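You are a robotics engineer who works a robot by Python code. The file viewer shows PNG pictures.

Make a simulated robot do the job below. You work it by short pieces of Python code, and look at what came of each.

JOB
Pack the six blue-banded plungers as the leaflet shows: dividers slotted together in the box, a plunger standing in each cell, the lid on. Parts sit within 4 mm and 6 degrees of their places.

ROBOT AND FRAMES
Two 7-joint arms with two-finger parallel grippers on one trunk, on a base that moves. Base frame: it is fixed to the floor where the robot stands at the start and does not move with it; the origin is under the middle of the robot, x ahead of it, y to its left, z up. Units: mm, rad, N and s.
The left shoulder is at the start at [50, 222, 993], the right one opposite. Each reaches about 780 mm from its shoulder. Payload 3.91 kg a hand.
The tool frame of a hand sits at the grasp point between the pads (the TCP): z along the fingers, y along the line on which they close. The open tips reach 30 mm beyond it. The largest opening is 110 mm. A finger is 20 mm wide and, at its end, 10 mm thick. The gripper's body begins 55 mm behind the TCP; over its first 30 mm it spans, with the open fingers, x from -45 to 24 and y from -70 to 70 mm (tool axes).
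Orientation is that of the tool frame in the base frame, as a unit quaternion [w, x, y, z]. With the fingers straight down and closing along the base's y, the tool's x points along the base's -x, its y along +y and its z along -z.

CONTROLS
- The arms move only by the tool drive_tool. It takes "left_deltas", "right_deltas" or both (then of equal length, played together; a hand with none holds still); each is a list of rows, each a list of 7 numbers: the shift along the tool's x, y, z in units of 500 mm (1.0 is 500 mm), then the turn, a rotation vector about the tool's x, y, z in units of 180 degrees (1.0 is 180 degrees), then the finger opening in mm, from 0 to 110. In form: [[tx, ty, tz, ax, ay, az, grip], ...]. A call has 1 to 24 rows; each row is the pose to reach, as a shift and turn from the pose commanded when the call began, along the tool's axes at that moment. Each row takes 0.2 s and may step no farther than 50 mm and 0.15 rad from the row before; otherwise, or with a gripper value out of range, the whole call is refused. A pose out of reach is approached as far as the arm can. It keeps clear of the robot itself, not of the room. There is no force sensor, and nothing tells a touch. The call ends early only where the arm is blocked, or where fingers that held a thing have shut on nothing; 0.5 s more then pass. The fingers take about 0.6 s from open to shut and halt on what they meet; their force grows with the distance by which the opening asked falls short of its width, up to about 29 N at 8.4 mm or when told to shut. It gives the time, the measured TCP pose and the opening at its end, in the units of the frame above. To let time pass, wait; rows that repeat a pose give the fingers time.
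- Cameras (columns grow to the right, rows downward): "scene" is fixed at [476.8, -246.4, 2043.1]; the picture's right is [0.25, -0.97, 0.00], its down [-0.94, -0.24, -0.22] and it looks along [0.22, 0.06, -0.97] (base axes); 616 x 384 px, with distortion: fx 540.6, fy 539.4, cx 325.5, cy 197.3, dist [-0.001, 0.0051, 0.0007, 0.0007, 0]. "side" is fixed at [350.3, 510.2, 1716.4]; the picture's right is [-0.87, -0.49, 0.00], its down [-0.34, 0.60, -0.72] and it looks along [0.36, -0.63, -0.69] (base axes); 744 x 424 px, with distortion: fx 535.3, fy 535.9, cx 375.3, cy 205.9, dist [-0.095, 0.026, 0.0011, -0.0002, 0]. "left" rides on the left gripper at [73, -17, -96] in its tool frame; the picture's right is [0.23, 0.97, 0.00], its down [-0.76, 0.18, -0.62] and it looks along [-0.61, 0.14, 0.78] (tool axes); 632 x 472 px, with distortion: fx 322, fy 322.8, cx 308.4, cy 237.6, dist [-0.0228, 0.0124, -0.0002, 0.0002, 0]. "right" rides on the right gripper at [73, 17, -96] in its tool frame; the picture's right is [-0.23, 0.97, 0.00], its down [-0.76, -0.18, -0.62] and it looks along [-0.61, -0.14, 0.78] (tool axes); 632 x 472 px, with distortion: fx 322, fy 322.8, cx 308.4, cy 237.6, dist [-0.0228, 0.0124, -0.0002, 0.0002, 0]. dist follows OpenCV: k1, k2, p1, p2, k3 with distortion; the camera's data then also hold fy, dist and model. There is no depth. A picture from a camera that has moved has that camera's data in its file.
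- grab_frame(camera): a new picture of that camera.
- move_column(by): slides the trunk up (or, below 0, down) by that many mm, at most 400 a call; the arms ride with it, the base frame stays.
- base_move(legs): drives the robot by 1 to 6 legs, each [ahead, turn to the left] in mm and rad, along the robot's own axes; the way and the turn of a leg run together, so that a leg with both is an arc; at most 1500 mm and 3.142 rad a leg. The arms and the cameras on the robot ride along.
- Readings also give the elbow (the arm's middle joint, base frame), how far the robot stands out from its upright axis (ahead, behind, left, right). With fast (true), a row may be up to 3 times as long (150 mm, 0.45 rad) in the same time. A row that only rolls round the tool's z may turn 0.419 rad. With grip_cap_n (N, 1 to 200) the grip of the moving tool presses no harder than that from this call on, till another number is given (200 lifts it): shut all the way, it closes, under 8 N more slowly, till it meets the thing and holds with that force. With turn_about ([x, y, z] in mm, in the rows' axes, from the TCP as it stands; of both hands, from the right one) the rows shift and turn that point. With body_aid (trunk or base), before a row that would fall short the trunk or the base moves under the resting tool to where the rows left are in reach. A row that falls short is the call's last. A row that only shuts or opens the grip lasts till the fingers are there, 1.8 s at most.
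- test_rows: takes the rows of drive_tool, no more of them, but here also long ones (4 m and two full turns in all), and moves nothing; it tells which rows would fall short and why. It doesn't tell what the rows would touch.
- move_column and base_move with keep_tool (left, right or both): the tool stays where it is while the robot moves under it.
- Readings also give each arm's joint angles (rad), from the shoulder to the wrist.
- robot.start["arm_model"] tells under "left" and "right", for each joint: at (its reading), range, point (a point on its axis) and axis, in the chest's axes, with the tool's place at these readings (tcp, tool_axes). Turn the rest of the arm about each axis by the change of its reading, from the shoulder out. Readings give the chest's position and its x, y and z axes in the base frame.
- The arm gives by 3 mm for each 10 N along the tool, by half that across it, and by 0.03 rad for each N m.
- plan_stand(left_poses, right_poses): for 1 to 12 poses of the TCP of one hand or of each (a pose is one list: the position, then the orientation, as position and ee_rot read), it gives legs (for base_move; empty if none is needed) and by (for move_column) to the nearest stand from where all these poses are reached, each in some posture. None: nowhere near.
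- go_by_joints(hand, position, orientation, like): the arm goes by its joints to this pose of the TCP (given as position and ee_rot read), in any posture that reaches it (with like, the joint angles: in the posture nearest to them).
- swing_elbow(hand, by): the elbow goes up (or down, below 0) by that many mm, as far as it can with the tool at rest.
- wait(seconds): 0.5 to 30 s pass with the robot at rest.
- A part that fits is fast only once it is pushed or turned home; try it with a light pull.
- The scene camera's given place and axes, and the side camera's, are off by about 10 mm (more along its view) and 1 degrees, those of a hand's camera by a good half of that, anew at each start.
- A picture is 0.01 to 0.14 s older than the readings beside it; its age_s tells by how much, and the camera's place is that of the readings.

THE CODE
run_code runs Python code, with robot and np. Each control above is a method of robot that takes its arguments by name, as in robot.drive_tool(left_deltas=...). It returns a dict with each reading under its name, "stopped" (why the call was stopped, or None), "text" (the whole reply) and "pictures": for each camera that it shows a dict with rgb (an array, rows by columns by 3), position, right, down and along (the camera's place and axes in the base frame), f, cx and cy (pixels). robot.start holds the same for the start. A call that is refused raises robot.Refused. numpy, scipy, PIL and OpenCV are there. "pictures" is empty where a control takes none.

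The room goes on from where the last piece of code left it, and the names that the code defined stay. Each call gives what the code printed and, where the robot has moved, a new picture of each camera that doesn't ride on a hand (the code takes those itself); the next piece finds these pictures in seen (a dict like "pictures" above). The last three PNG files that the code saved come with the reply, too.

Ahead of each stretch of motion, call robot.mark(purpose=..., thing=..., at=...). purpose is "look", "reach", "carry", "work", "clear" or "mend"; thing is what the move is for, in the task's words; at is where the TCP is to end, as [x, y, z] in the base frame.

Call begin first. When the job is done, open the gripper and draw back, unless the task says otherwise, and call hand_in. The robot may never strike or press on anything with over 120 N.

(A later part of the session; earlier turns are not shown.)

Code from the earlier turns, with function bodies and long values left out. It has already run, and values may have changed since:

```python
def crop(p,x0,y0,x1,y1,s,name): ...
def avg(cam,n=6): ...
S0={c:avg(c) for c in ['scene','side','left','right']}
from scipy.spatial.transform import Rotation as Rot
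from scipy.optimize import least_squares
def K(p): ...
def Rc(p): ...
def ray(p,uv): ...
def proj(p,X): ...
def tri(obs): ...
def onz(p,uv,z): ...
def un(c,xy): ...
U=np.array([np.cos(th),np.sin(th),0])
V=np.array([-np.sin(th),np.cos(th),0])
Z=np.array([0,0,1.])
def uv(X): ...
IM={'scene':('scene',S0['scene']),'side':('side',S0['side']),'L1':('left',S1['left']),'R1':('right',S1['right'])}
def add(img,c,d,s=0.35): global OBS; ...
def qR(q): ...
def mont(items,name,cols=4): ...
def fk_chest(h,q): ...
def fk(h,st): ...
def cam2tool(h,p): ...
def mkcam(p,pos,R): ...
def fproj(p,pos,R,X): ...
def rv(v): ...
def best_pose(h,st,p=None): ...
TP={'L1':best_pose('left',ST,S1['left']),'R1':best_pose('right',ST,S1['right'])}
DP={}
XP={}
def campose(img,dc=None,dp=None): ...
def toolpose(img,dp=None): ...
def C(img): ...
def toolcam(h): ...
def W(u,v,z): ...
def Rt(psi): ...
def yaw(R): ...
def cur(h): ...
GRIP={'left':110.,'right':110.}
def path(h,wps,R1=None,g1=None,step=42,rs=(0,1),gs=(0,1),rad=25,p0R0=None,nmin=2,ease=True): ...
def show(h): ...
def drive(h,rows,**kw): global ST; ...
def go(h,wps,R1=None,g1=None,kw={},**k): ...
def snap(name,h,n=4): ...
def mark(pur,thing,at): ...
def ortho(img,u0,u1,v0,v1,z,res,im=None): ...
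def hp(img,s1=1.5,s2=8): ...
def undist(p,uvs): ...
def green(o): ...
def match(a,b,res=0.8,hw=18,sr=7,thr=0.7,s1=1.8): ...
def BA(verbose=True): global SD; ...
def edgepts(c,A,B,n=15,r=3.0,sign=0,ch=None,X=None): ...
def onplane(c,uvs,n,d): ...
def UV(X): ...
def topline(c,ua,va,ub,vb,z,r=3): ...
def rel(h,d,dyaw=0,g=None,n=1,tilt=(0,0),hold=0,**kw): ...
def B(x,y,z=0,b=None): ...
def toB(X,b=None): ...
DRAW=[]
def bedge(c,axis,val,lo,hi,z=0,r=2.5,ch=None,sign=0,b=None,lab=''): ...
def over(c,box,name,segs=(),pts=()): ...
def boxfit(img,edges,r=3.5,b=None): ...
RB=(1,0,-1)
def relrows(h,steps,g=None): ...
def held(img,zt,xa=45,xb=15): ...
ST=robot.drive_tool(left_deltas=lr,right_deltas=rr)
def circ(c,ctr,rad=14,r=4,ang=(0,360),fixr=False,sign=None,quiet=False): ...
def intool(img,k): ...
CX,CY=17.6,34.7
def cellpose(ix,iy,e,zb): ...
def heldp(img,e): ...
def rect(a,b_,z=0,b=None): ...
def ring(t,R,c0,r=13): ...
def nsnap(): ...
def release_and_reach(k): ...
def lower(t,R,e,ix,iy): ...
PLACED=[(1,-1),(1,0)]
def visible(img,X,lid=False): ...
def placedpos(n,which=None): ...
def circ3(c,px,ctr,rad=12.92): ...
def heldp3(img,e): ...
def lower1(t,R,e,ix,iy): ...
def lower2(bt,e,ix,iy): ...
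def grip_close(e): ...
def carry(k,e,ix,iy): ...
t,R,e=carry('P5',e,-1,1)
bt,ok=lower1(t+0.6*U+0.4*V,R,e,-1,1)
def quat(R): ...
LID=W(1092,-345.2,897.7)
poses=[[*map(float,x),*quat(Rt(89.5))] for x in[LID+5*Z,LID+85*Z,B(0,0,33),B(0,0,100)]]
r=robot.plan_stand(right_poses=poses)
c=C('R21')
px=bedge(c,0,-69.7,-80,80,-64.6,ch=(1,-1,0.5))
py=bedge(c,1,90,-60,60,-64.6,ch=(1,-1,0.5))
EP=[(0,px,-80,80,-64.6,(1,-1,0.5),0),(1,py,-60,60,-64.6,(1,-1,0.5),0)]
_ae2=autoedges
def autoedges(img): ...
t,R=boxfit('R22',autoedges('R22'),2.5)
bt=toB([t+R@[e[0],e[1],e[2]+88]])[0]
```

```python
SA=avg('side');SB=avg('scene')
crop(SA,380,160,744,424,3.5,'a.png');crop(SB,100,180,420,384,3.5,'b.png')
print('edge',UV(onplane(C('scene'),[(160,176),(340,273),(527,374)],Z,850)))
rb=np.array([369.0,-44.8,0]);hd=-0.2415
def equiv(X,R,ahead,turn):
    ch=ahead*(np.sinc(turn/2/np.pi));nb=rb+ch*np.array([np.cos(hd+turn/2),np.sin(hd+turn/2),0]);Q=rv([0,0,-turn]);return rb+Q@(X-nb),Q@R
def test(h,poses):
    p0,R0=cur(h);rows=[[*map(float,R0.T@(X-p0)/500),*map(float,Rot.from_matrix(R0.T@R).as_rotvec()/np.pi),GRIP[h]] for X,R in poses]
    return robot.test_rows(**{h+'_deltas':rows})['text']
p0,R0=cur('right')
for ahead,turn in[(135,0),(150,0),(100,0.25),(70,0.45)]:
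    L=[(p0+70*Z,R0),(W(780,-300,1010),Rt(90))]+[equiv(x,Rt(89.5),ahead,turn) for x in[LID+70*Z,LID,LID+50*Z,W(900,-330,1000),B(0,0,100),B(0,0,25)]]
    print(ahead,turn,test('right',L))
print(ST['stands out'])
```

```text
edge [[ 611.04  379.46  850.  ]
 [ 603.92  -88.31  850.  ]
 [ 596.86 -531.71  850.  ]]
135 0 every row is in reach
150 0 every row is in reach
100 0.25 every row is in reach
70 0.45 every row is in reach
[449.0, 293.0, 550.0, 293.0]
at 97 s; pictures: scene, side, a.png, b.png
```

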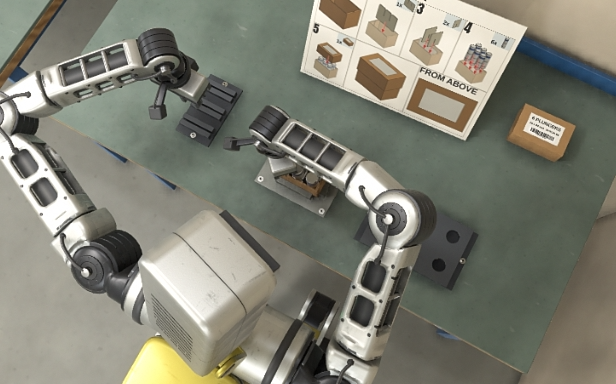

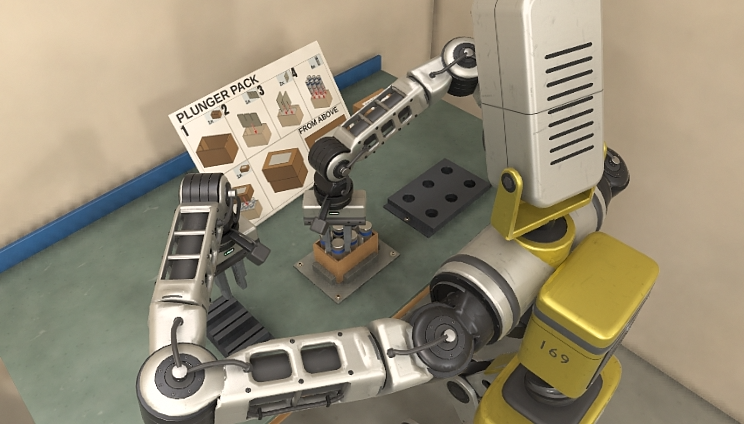

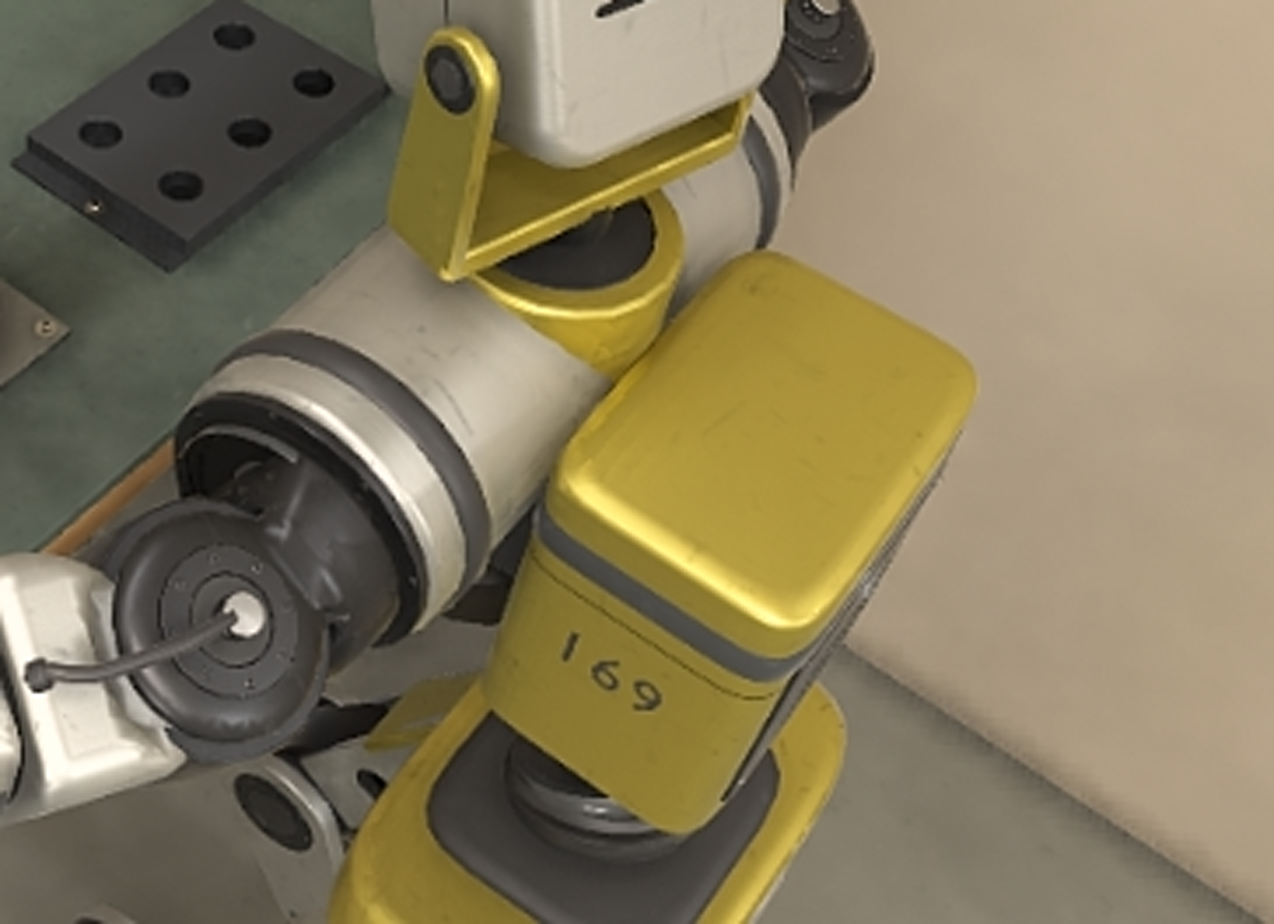

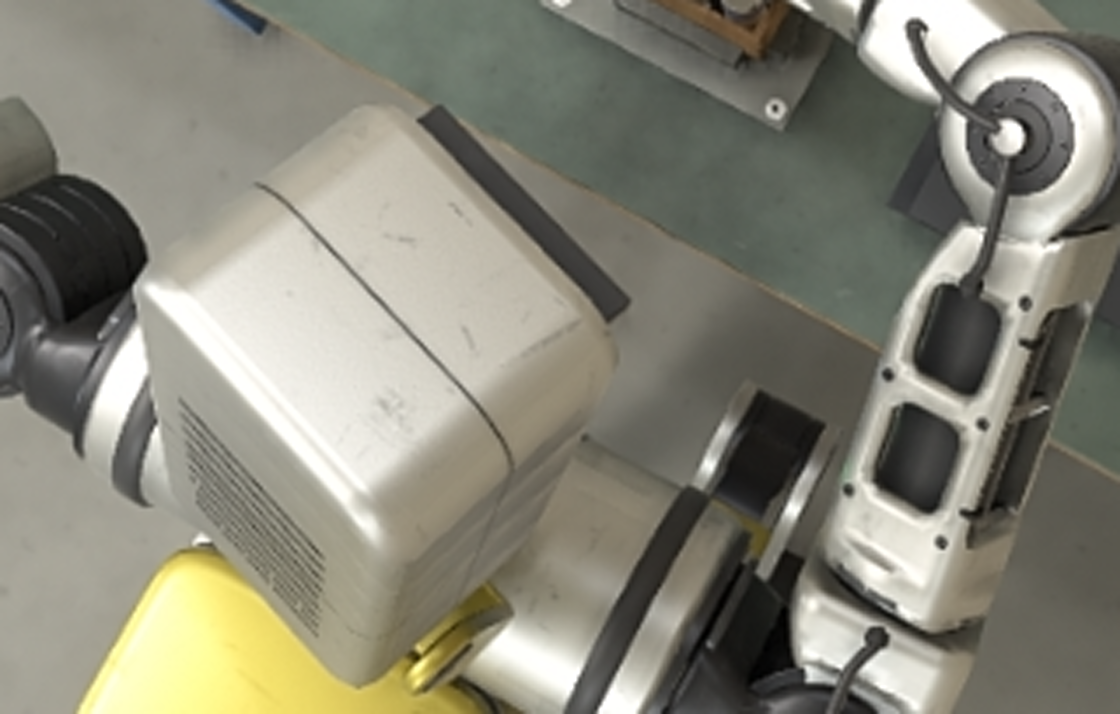

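```python
c0=C('scene');Q=rv([0,0,-hd]);c1_=mkcam(c0,Q@(c0['position']-rb),Q@Rc(c0))
for a,b in[((415,307),(758,390)),((470,320),(825,425))]:
    print(tri([(c0,un((0,240,2.3),a)),(c1_,un((100,180,3.5),b))]))
cs=C('side');cs1=mkcam(cs,Q@(cs['position']-rb),Q@Rc(cs))
for y in(130,160,190): print('left hub',onplane(cs1,[un((380,160,3.5),(272,808))],np.array([0,1.,0]),y))
print('yellow pelvis front-left',[onplane(cs1,[un((380,160,3.5),(335,880))],np.array([0,1.,0]),y) for y in(100,130,160)])
IM['R0']=('right',S0['right']);TP['R0']=best_pose('right',robot.start,S0['right'])
print('bench front face',UV(onplane(C('R0'),[(300,226),(300,245)],U,602)))
crop(S0['right'],0,0,632,330,2,'a.png')
```

```text
(array([238.39, -50.53, 996.39]), [np.float64(91.53853370880188), np.float64(91.53853370880189)])
(array([237.28, -91.78, 976.31]), [np.float64(90.14274178550967), np.float64(90.14274178550971)])
left hub [[ 42.59 130.   877.54]]
left hub [[ 27.84 160.   940.35]]
left hub [[  13.1   190.   1003.16]]
yellow pelvis front-left [array([[ 13.79, 100.  , 794.36]]), array([[  2.08, 130.  , 858.59]]), array([[ -9.63, 160.  , 922.82]])]
bench front face [[ 602.   -219.86  809.62]
 [ 602.   -219.37  841.28]]
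at 97 s; pictures: a.png
```

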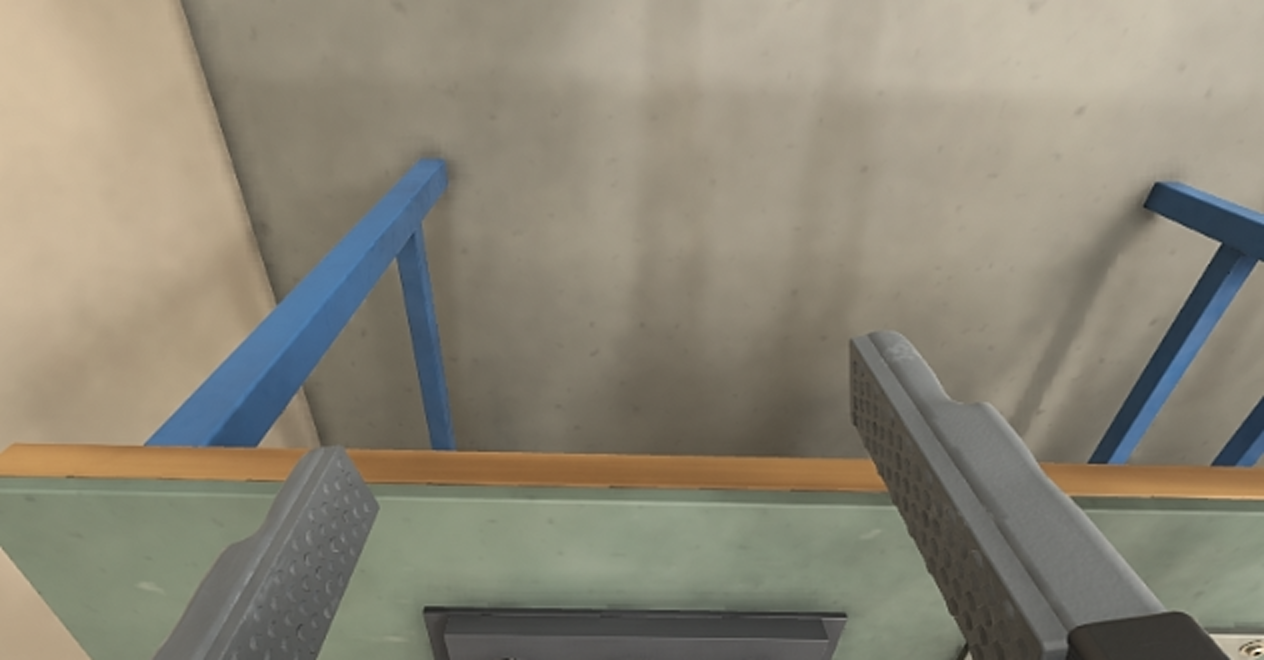

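```python
Yv=np.array([0,1.,0])
for y in(-40,-60,-80,-100,-120,-140,-160,-180): print(y,'scene outer plate front',onplane(c1_,[un((100,180,3.5),(835,425))],Yv,y),'inner plate',onplane(c1_,[un((100,180,3.5),(748,382))],Yv,y),'side hub',onplane(cs1,[un((380,160,3.5),(272,808))],Yv,-y))
for z in(200,400,600,800): print(z,'S0',onplane(c0,[un((0,240,2.3),(408,310)),un((0,240,2.3),(480,325))],Z,z).ravel(),'now',onplane(c1_,[un((100,180,3.5),(748,382)),un((100,180,3.5),(835,425))],Z,z).ravel())
def gam(p,g=0.6): return (255*(p['rgb']/255.)**g).astype(np.uint8)
crop(gam(SA),380,320,540,424,8,'a.png');crop(gam(SB),270,270,370,370,9,'b.png')
```

```text
-40 scene outer plate front [[   669.16    -40.   -16216.05]] inner plate [[ 205.78  -40.   -173.64]] side hub [[ 86.83  40.   689.1 ]]
-60 scene outer plate front [[   586.63    -60.   -13342.89]] inner plate [[196.16 -60.   175.24]] side hub [[ 77.    60.   730.98]]
-80 scene outer plate front [[   504.09    -80.   -10469.74]] inner plate [[186.54 -80.   524.12]] side hub [[ 67.17  80.   772.85]]
-100 scene outer plate front [[  421.55  -100.   -7596.58]] inner plate [[ 176.91 -100.    873.  ]] side hub [[ 57.34 100.   814.73]]
-120 scene outer plate front [[  339.01  -120.   -4723.43]] inner plate [[ 167.29 -120.   1221.87]] side hub [[ 47.51 120.   856.6 ]]
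-140 scene outer plate front [[  256.48  -140.   -1850.27]] inner plate [[ 157.66 -140.   1570.75]] side hub [[ 37.67 140.   898.47]]
-160 scene outer plate front [[ 173.94 -160.   1022.88]] inner plate [[ 148.04 -160.   1919.63]] side hub [[ 27.84 160.   940.35]]
-180 scene outer plate front [[  91.4  -180.   3896.03]] inner plate [[ 138.41 -180.   2268.51]] side hub [[ 18.01 180.   982.22]]
200 S0 [171.37 216.66 200.   175.95 111.09 200.  ] now [ 195.48  -61.42  200.    197.58 -154.27  200.  ]
400 S0 [203.71 166.94 400.   207.79  72.82 400.  ] now [ 189.96  -72.88  400.    191.83 -155.66  400.  ]
600 S0 [236.05 117.22 600.   239.63  34.56 600.  ] now [ 184.44  -84.35  600.    186.09 -157.06  600.  ]
800 S0 [268.38  67.5  800.   271.47  -3.71 800.  ] now [ 178.92  -95.82  800.    180.34 -158.45  800.  ]
at 97 s; pictures: a.png, b.png
```

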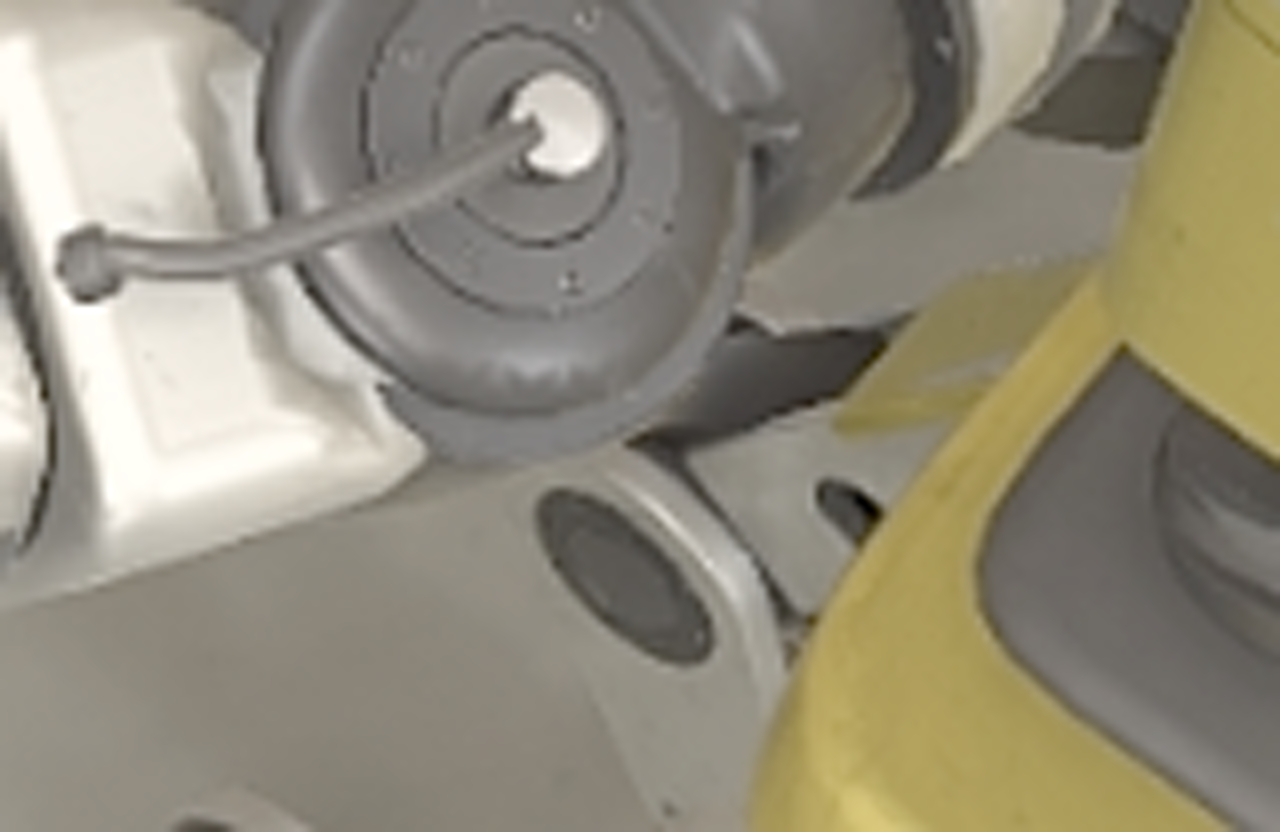

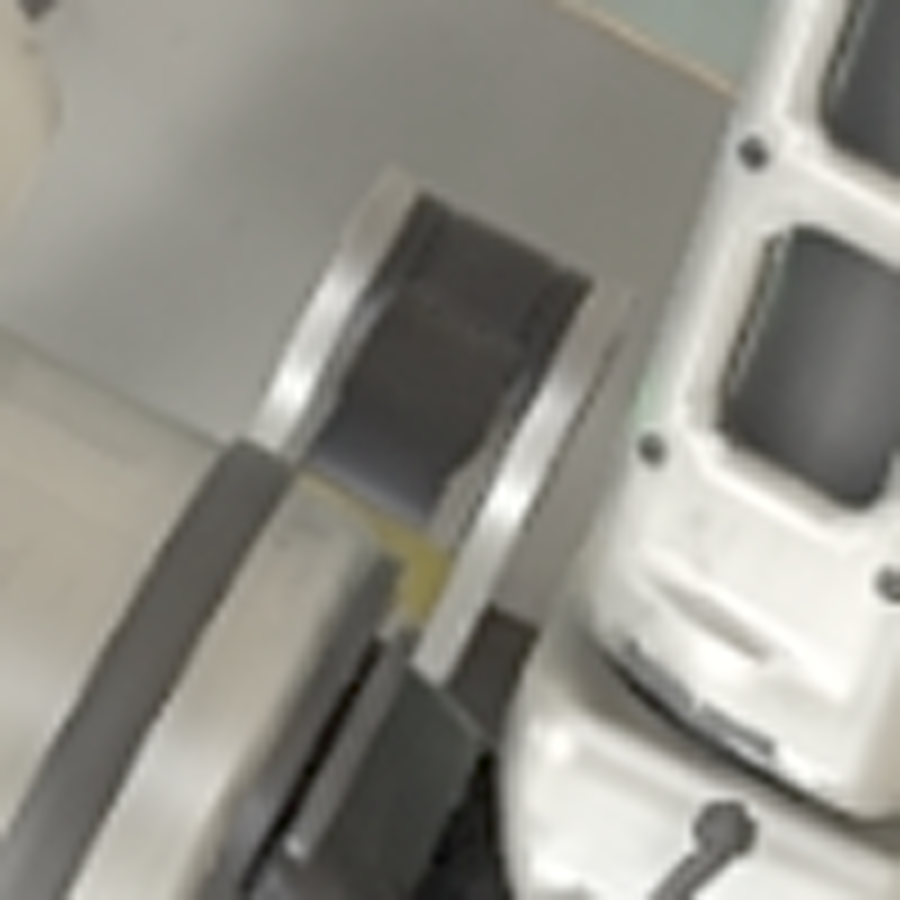

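```python
PLACED.append((-1,1))
p0,_=cur('right')
mark('clear','plunger',p0+45*Z)
drive('right',relrows('right',[((0,0,0),)],34))
RL=Rt(90.3)
mark('reach','lid',W(1092,-335,902))
go('right',[p0+55*Z,W(935,-336,995)],RL,106,step=42,rad=27,rs=(.12,.9),gs=(.15,.8))
SB=avg('scene');SA=avg('side')
cs_=C('scene');cs_['rgb']=SB['rgb'];DRAW.clear()
for ix,iy in PLACED:
    ct,rad,m=circ(cs_,B(ix*CX,iy*CY,26),12.5,r=1.5);print((ix,iy),toB(ct)[0][:2]-[ix*CX,iy*CY],round(rad,2),round(m,2))
crop(SB,255,125,350,215,9,'a.png')
```

```text
right uvz [750.54 125.01 964.81] yaw 133.68 tilt(mrad u,v) [1.47 0.04] w 34.2 q [2.002, -0.042, -1.937, 1.538, -1.101, 1.236, -0.911] elb [ 692. -142. 1239.] chest [368.8, -44.5, 1122.1] stopped None t 97.6
right uvz [ 937.48 -331.68  993.2 ] yaw 90.74 tilt(mrad u,v) [-1.6   1.98] w 106.2 q [1.932, 0.675, -2.147, 0.892, -1.136, 1.494, -1.463] elb [ 652. -352. 1200.] chest [367.9, -44.9, 1121.4] stopped None t 100.9
(1, -1) [-0.34 -1.29] 12.42 0.21
(1, 0) [ 0.88 -0.65] 12.47 0.22
(-1, -1) [-1.82 -1.83] 12.31 0.21
(1, 1) [ 0.07 -0.18] 12.32 0.19
(-1, 0) [0.88 1.7 ] 12.44 0.21
(-1, 1) [1.4  0.01] 12.36 0.22
at 101 s; pictures: scene, side, a.png
```

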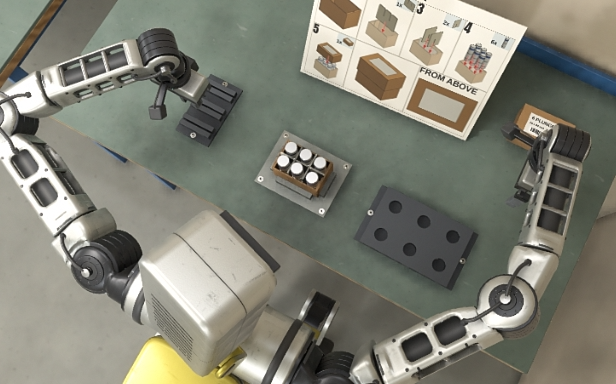

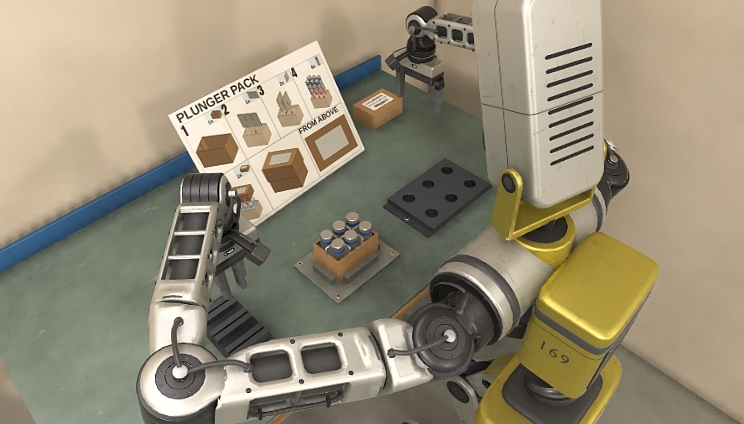

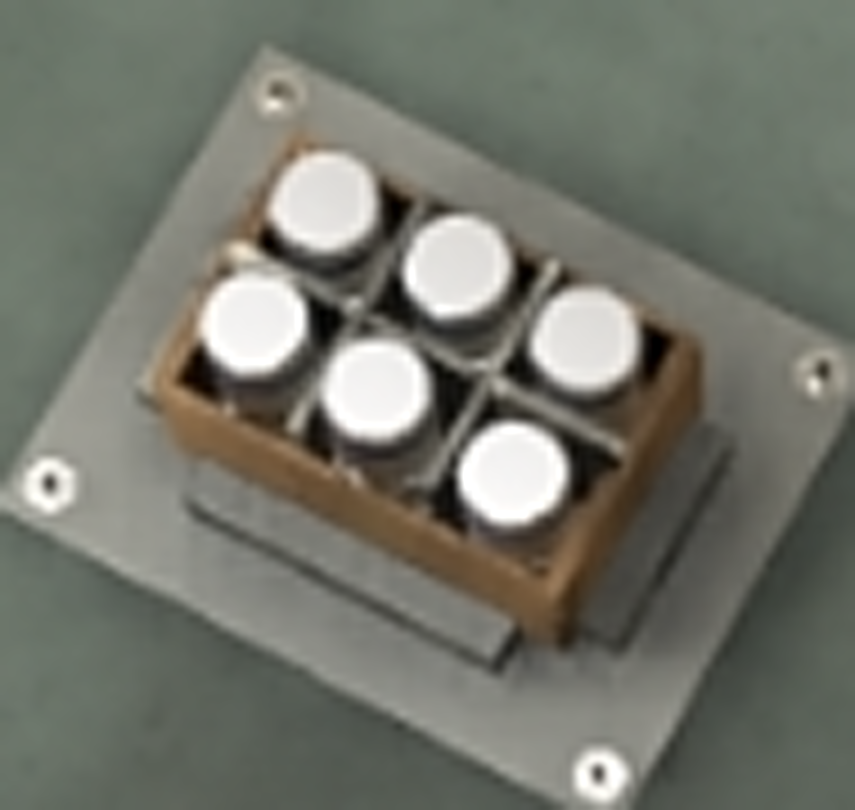

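```python
snap('RA','right')
ST=robot.base_move(legs=[[155,0]]);print(ST['text']);show('right');show('left')
p=snap('RB','right')
LB=dict(u=1092.1,v=-345.2,a=0.35,z=897.7)
over(C('RB'),(60,0,560,340,2.6),'a.png',segs=[rect(39.5,59.65,0,LB)])
over(C('RA'),(332,0,632,300,3),'b.png',segs=[rect(39.5,59.65,0,LB),rect(39.5,59.65,-47.5,LB)])
```

```text
time: 106.6
left_position: [957.4, 118.1, 1020.4]
left_ee_rot: [0.001, 0.13, 0.992, 0.001]
left_width: 19.9
left_joint angles: [2.07, 1.126, -1.881, 1.916, -1.33, 1.635, -2.398]
left_elbow: [785.6, 350.3, 1184.6]
right_position: [956.6, -580.1, 994.1]
right_ee_rot: [0.0, 0.785, 0.62, 0.0]
right_width: 106.2
right_joint angles: [1.936, 0.677, -2.147, 0.899, -1.14, 1.491, -1.459]
right_elbow: [676.1, -526.4, 1198.7]
trunk travel left (down, up): [-364.0, 118.0]
robot x, y, heading: [495.8, -76.5, -0.243]
stands out: [637.0, 293.0, 550.0, 466.0]
chest position: [497.0, -76.8, 1122.6]
chest axes: [[0.9709, -0.2393, 0.0], [0.2393, 0.9709, 0.0], [0.0, 0.0, 1.0]]
stopped in leg 1: the robot was blocked (the scanner: something stands in the base's way); the commanded pose is now the measured one
right uvz [1069.42 -331.48  994.46] yaw 90.69 tilt(mrad u,v) [ 0.79 -0.75] w 106.2 q [1.936, 0.677, -2.147, 0.899, -1.14, 1.491, -1.459] elb [ 783. -347. 1199.] chest [497.0, -76.8, 1122.6] stopped stopped in leg 1: the robot was blocked (the scanner: something stands in the base's way); the commanded pose is now the measured one t 106.6
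left uvz [ 901.04  345.68 1020.38] yaw 179.01 tilt(mrad u,v) [2.89 2.37] w 19.9 q [2.07, 1.126, -1.881, 1.916, -1.33, 1.635, -2.398] elb [ 678.  530. 1185.] chest [497.0, -76.8, 1122.6] stopped stopped in leg 1: the robot was blocked (the scanner: something stands in the base's way); the commanded pose is now the measured one t 106.6
at 107 s; pictures: scene, side, a.png, b.png
```

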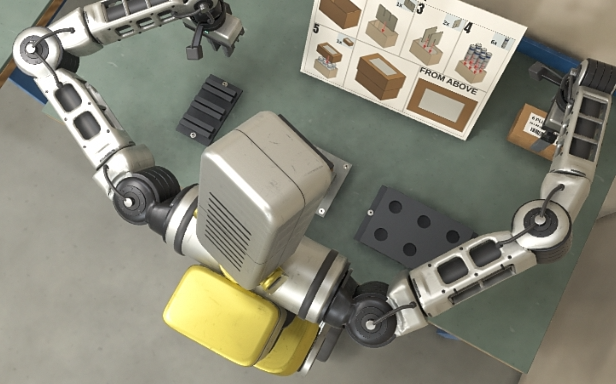

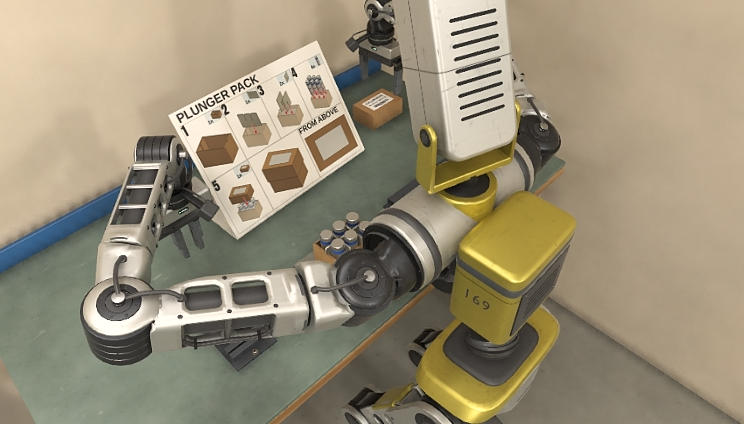

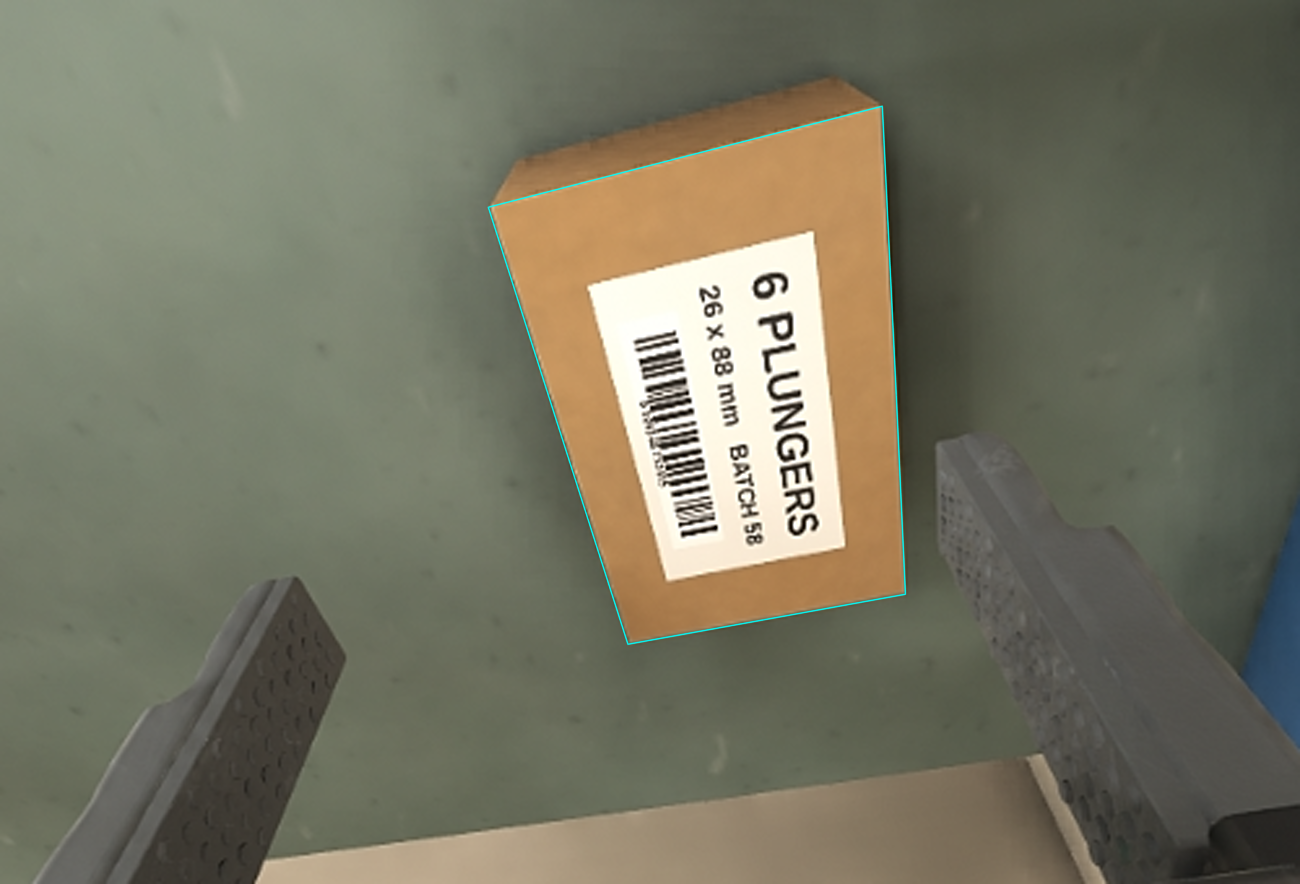

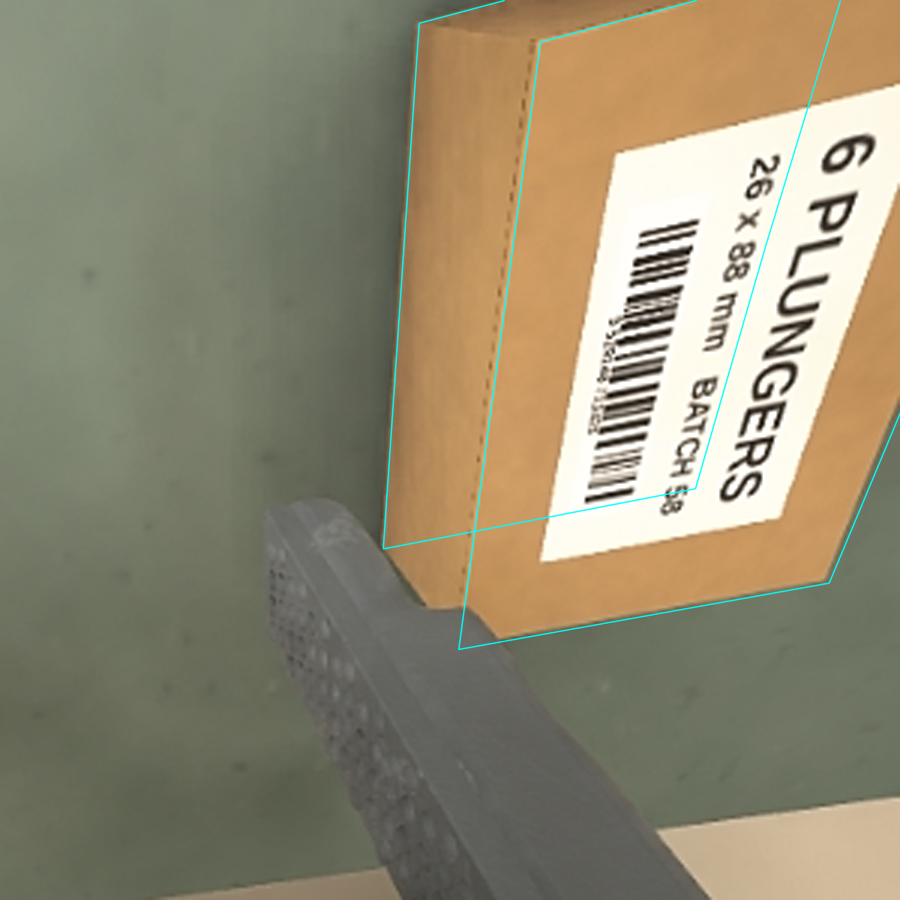

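```python
c=C('RB');DRAW.clear()
a1=bedge(c,0,39.5,-52,52,b=LB,ch=(1,-1,0));a2=bedge(c,0,-39.5,-52,52,b=LB,ch=(1,-1,0));b1=bedge(c,1,59.65,-33,33,b=LB);b2=bedge(c,1,-59.65,-33,33,b=LB,ch=(1,-1,0))
for s in(1,-1): bedge(c,0,s*24.2,-35,35,1.1,b=LB);bedge(c,1,s*40.3,-20,20,1.1,b=LB)
LC=B((a1+a2)/2,(b1+b2)/2,0,LB);print(uv(LC),a1-a2,b1-b2)
RL=Rt(90.35);gl=LC+10*RL[:,0]+4*Z
RBX=Rt(88.97);gb=B(0,10,0)
print(test('right',[(gl+55*Z,RL),(gl,RL),(gl+60*Z,RL),(W(860,-300,1025),RL),(gb+105*Z,RBX),(gb+28*Z,RBX)]))
```

```text
x exp 39.5 at 0.0 -> 39.47  yaw +0.09 deg  mad 0.03
 x exp -39.5 at 0.0 -> -39.04  yaw +0.11 deg  mad 0.03
 y exp 59.65 at 0.0 -> 59.76  yaw +0.03 deg  mad 0.05
 y exp -59.65 at 0.0 -> -59.30  yaw +0.10 deg  mad 0.05
 x exp 24.2 at 0.0 -> 24.22  yaw +0.08 deg  mad 0.05
 y exp 40.3 at 0.0 -> 40.48  yaw +0.07 deg  mad 0.03
 x exp -24.2 at 0.0 -> -23.75  yaw +0.11 deg  mad 0.05
 y exp -40.3 at 0.0 -> -39.34  yaw +0.07 deg  mad 0.05
[1092.31 -344.97  897.7 ] 78.50428128634397 119.06125250139817
every row is in reach
at 107 s; pictures: scene, side
```

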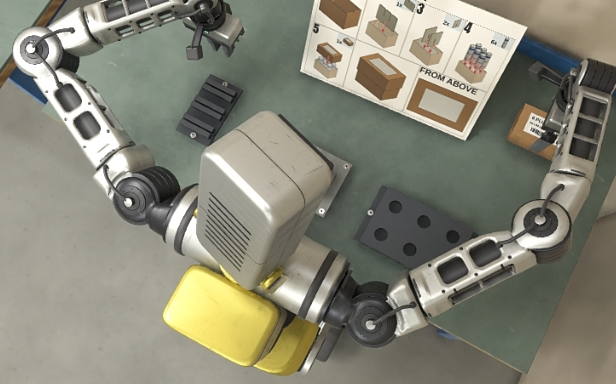

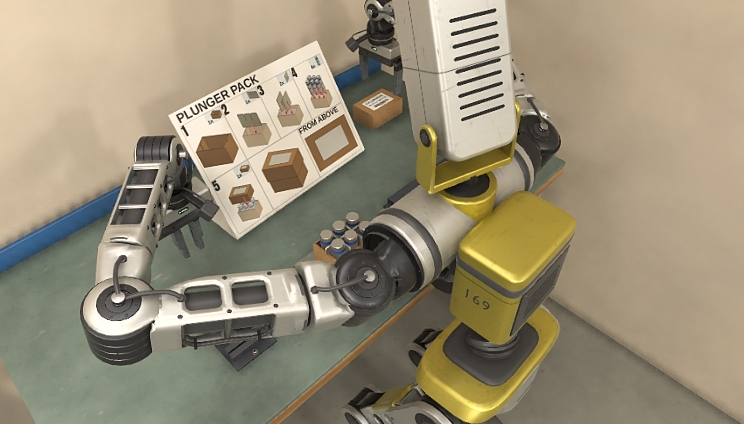

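```python
RL=Rt(90.45)
mark('reach','lid',gl)
go('right',[gl+55*Z,gl],RL,100,step=32,rad=20,rs=(0,.6),p0R0=toolpose('RB'))
p=snap('RC','right')
def lidtool(img,zt,r=6,x0=-10,y0=0):
    tc=toolcam('right');tc['rgb']=IM[img][1]['rgb'];out={}
    for nm,ax,val,lo,hi,z,ch in[('lab+y',1,24,-30,30,zt-1.1,None),('lab-y',1,-24,-30,30,zt-1.1,None),('lab+x',0,39.95,-20,20,zt-1.1,None),('+y',1,39.25,30,55,zt,(1,-1,0)),('-y',1,-39.25,30,55,zt,(1,-1,0)),('+x',0,59.53,-33,33,zt,None),('+x bottom',0,59.53,-33,33,zt+47.5,(1,-1,0))]:
        A,F=([x0+val,y0+lo,z],[x0+val,y0+hi,z]) if ax==0 else([x0+lo,y0+val,z],[x0+hi,y0+val,z])
        px=edgepts(tc,A,F,25,r,0,ch);DRAW.append(px);q=onplane(tc,px,Z,z)-[x0,y0,0]
        s=least_squares(lambda x:x[0]+x[1]*(q[:,1-ax]-(lo+hi)/2)-q[:,ax],[val,0],loss='soft_l1',f_scale=.1)
        out[nm]=s.x[0]-val+[x0,y0][ax];print('%-10s centre %.2f rot %.2f mad %.2f'%(nm,out[nm],np.degrees(s.x[1])*(1 if ax else -1),np.median(abs(s.fun))))
    return out
t,R=toolpose('RC');q=R.T@(LC-t);print(q);DRAW.clear();o=lidtool('RC',q[2],5,q[0],q[1])
over(C('RC'),(60,0,560,380,2.4),'a.png',pts=DRAW)
```

```text
right uvz [1092.85 -333.9   901.09] yaw 90.20 tilt(mrad u,v) [-1.65  0.54] w 100.4 q [1.691, 0.579, -2.112, 0.681, -1.129, 1.361, -1.545] elb [ 809. -323. 1142.] chest [497.0, -76.8, 1122.6] stopped None t 108.1
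[-10.67   0.04   3.6 ]
lab+y      centre 0.79 rot -0.23 mad 0.02
lab-y      centre 0.95 rot -0.23 mad 0.02
lab+x      centre -10.68 rot -0.16 mad 0.02
+y         centre 0.58 rot -0.22 mad 0.02
-y         centre 0.48 rot -0.10 mad 0.02
+x         centre -11.05 rot -0.14 mad 0.03
+x bottom  centre -10.98 rot -0.20 mad 0.03
at 108 s; pictures: scene, side, a.png
```

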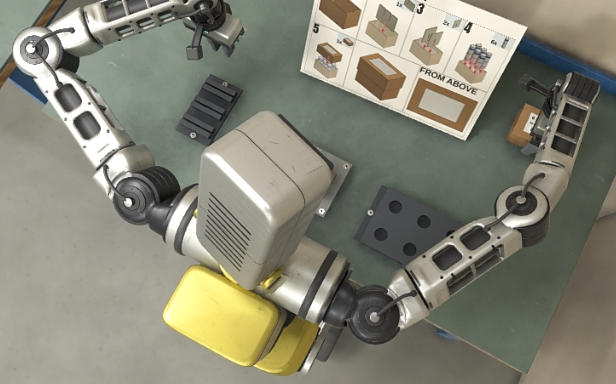

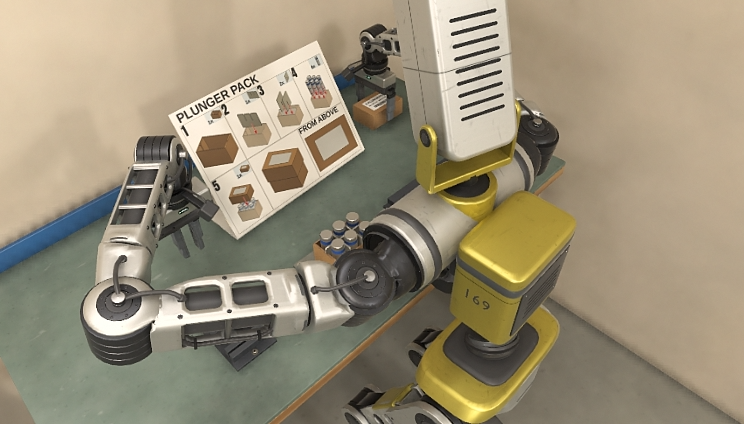

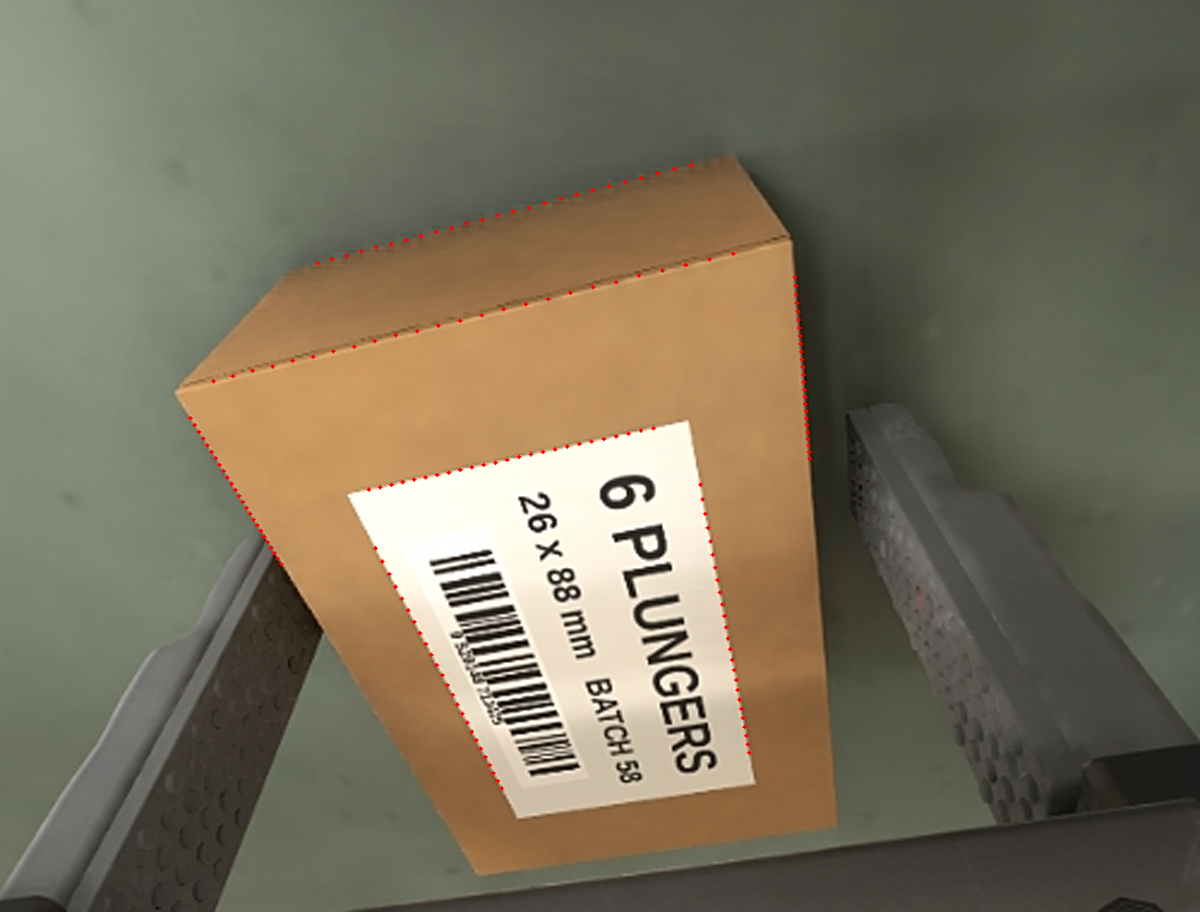

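```python
drive('right',relrows('right',[((0,0,0),)],0),grip_cap_n=20)
assert 74<ST['right_width']<80
p0,_=cur('right');ZT=p0[2]-897.7
tg=B(0,10.9,26.7+47.5+ZT+10)
mark('carry','lid',B(0,10.9,33))
go('right',[p0+60*Z,W(850,-285,1020),tg+14*Z,tg],RBX,step=42,rad=70,rs=(.3,.9))
p=snap('RD','right');DRAW.clear();o=lidtool('RD',3.6,4,-11,0)
t,R=toolpose('RD');print(toB(t))
over(C('RD'),(60,0,560,380,2.6),'a.png',pts=DRAW,segs=[rect(36.2,56.15),rect(70,90,-64.6)])
```

```text
right uvz [1092.87 -334.36  900.57] yaw 90.18 tilt(mrad u,v) [-2.22  0.36] w 77.8 q [1.689, 0.579, -2.112, 0.679, -1.129, 1.361, -1.546] elb [ 809. -323. 1142.] chest [497.1, -76.8, 1122.6] stopped None t 109.8
right uvz [ 765.81   99.1  1007.47] yaw 89.16 tilt(mrad u,v) [ 1.05 -3.98] w 77.9 q [2.215, 0.045, -1.812, 1.969, -1.012, 1.18, 0.176] elb [ 791. -169. 1299.] chest [497.0, -76.9, 1123.1] stopped None t 114.0
lab+y      centre 0.14 rot -0.24 mad 0.03
lab-y      centre 0.19 rot -0.27 mad 0.02
lab+x      centre -10.36 rot -0.14 mad 0.03
+y         centre -0.05 rot -0.32 mad 0.02
-y         centre -0.31 rot -0.23 mad 0.02
+x         centre -10.59 rot -0.34 mad 0.03
+x bottom  centre -10.73 rot -0.03 mad 0.05
[[-2.06  9.22 87.87]]
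at 114 s; pictures: scene, side, a.png
```

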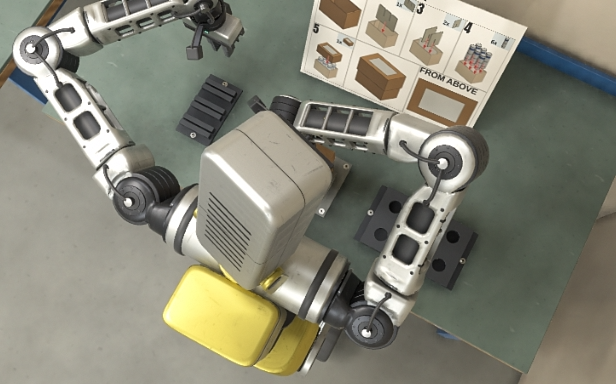

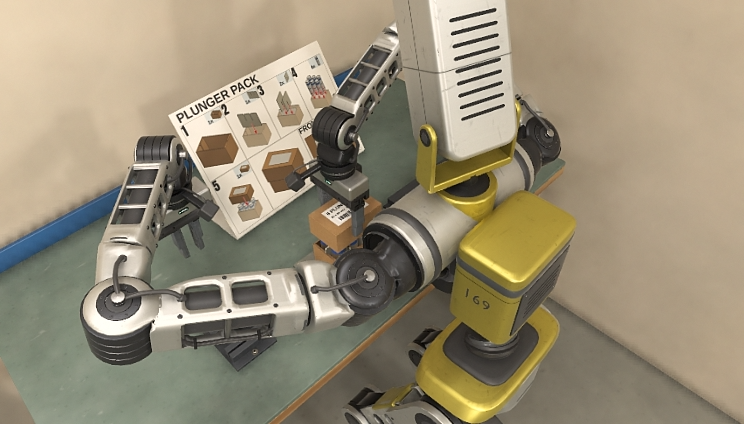

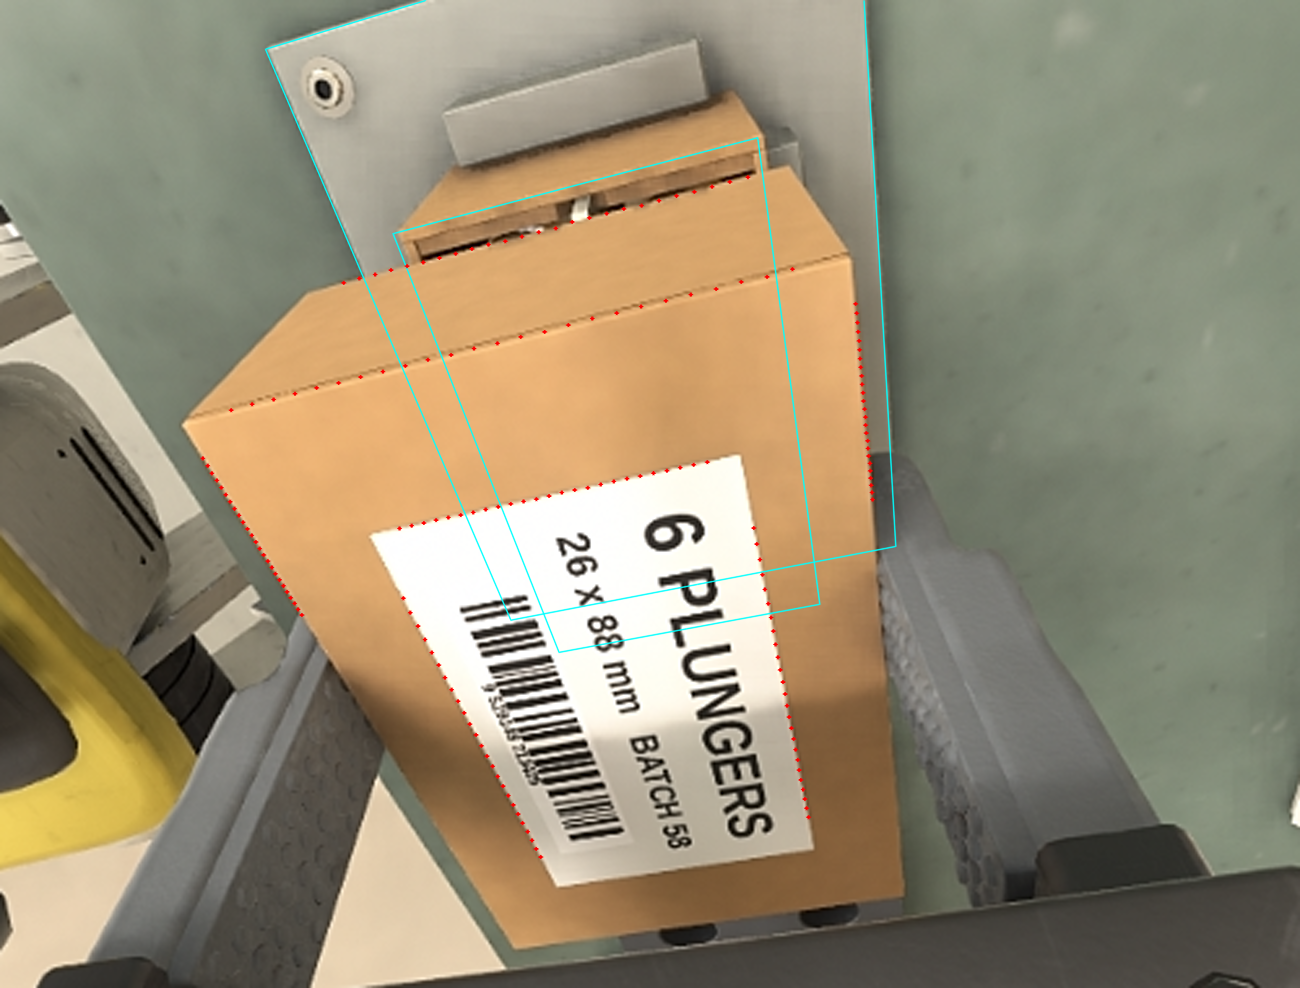

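```python
RG=(1,-1,0)
def segfit(img,segs,r=2.5,sig=(1.0,1.0,.45,1,1,2)):
    """6-dof pose of the picture from 3D segments in box coordinates"""
    DRAW.clear()
    for it in range(2):
        c=C(img);obs=[]
        for a,b_,ch,w in segs:
            A,F=B(*a),B(*b_);px=edgepts(c,A,F,14,r if it==0 else 1.6,0,ch);nn=undist(c,px);obs.append((A,F,np.c_[nn,np.ones(len(nn))],w))
            if it:DRAW.append(px)
        def parts(x):
            t,R=campose(img,None,{img:x});o=[]
            for A,F,n_,w in obs:
                l=R.T@np.cross(A-t,F-t);o.append(n_@l/np.hypot(l[0],l[1])*322)
            return o
        s=least_squares(lambda x:np.concatenate([p*ob[3]/0.6 for p,ob in zip(parts(x),obs)]+[x/np.array(sig)]),DP.get(img,np.zeros(6)),loss='soft_l1');DP[img]=s.x
    print('dp',s.x,'res px',[round(float(np.median(p)),2) for p in parts(s.x)]);return toolpose(img)
SBOX=[((-36.2,56.15,-4),(-36.2,56.15,-38),RB,1),((36.2,56.15,-6),(36.2,56.15,-55),RB,1)]
SRIM=[((-33,56.15,0),(33,56.15,0),None,1)]
c=C('RD');DRAW.clear()
print(bedge(c,0,-70,25,85,-64.6,ch=(1,-1,.5)),bedge(c,0,70,-10,82,-64.6,ch=(1,-1,.5)),bedge(c,1,90,-66,-40,-64.6,ch=(1,-1,.5)),bedge(c,1,56.15,-33,33),bedge(c,1,50.6,8,30,r=1.0,sign=1),bedge(c,1,50.6,8,30,r=1.0,sign=-1))
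nb=B(0,1)-B(0,0)
for a,b_,ch,w in SBOX:
    px=edgepts(c,B(*a),B(*b_),12,2.5,0,ch);DRAW.append(px);print(toB(onplane(c,px,nb,B(0,56.15)@nb))[:,[0,2]].T)
over(c,(190,10,390,130,6.5),'a.png',pts=DRAW)
```

```text
x exp -70 at 55.0 -> -69.57  yaw +0.18 deg  mad 0.06
 x exp 70 at 36.0 -> 70.37  yaw -0.07 deg  mad 0.11
 y exp 90 at -53.0 -> 90.28  yaw -0.04 deg  mad 0.03
 y exp 56.15 at 0.0 -> 56.03  yaw -0.09 deg  mad 0.07
 y exp 50.6 at 19.0 -> 50.15  yaw +0.18 deg  mad 0.01
 y exp 50.6 at 19.0 -> 51.05  yaw +0.07 deg  mad 0.01
-69.5663674361585 70.36772334763174 90.28117517384015 56.0326983532964 50.154976430699854 51.04862183984061
[[-35.26 -35.24 -35.23 -35.31 -35.4  -35.29 -35.38 -35.37 -35.36 -35.35 -35.33 -35.32]
 [ -1.84  -4.87  -7.89 -11.15 -14.42 -17.21 -20.49 -23.52 -26.56 -29.59 -32.62 -35.65]]
[[ 37.33  37.35  37.38  37.4   37.37  37.34  37.36  37.38  37.46  37.43  37.45  37.41]
 [ -7.69 -12.22 -16.74 -21.27 -25.71 -30.14 -34.67 -39.2  -43.83 -48.25 -52.78 -57.2 ]]
at 114 s; pictures: a.png
```

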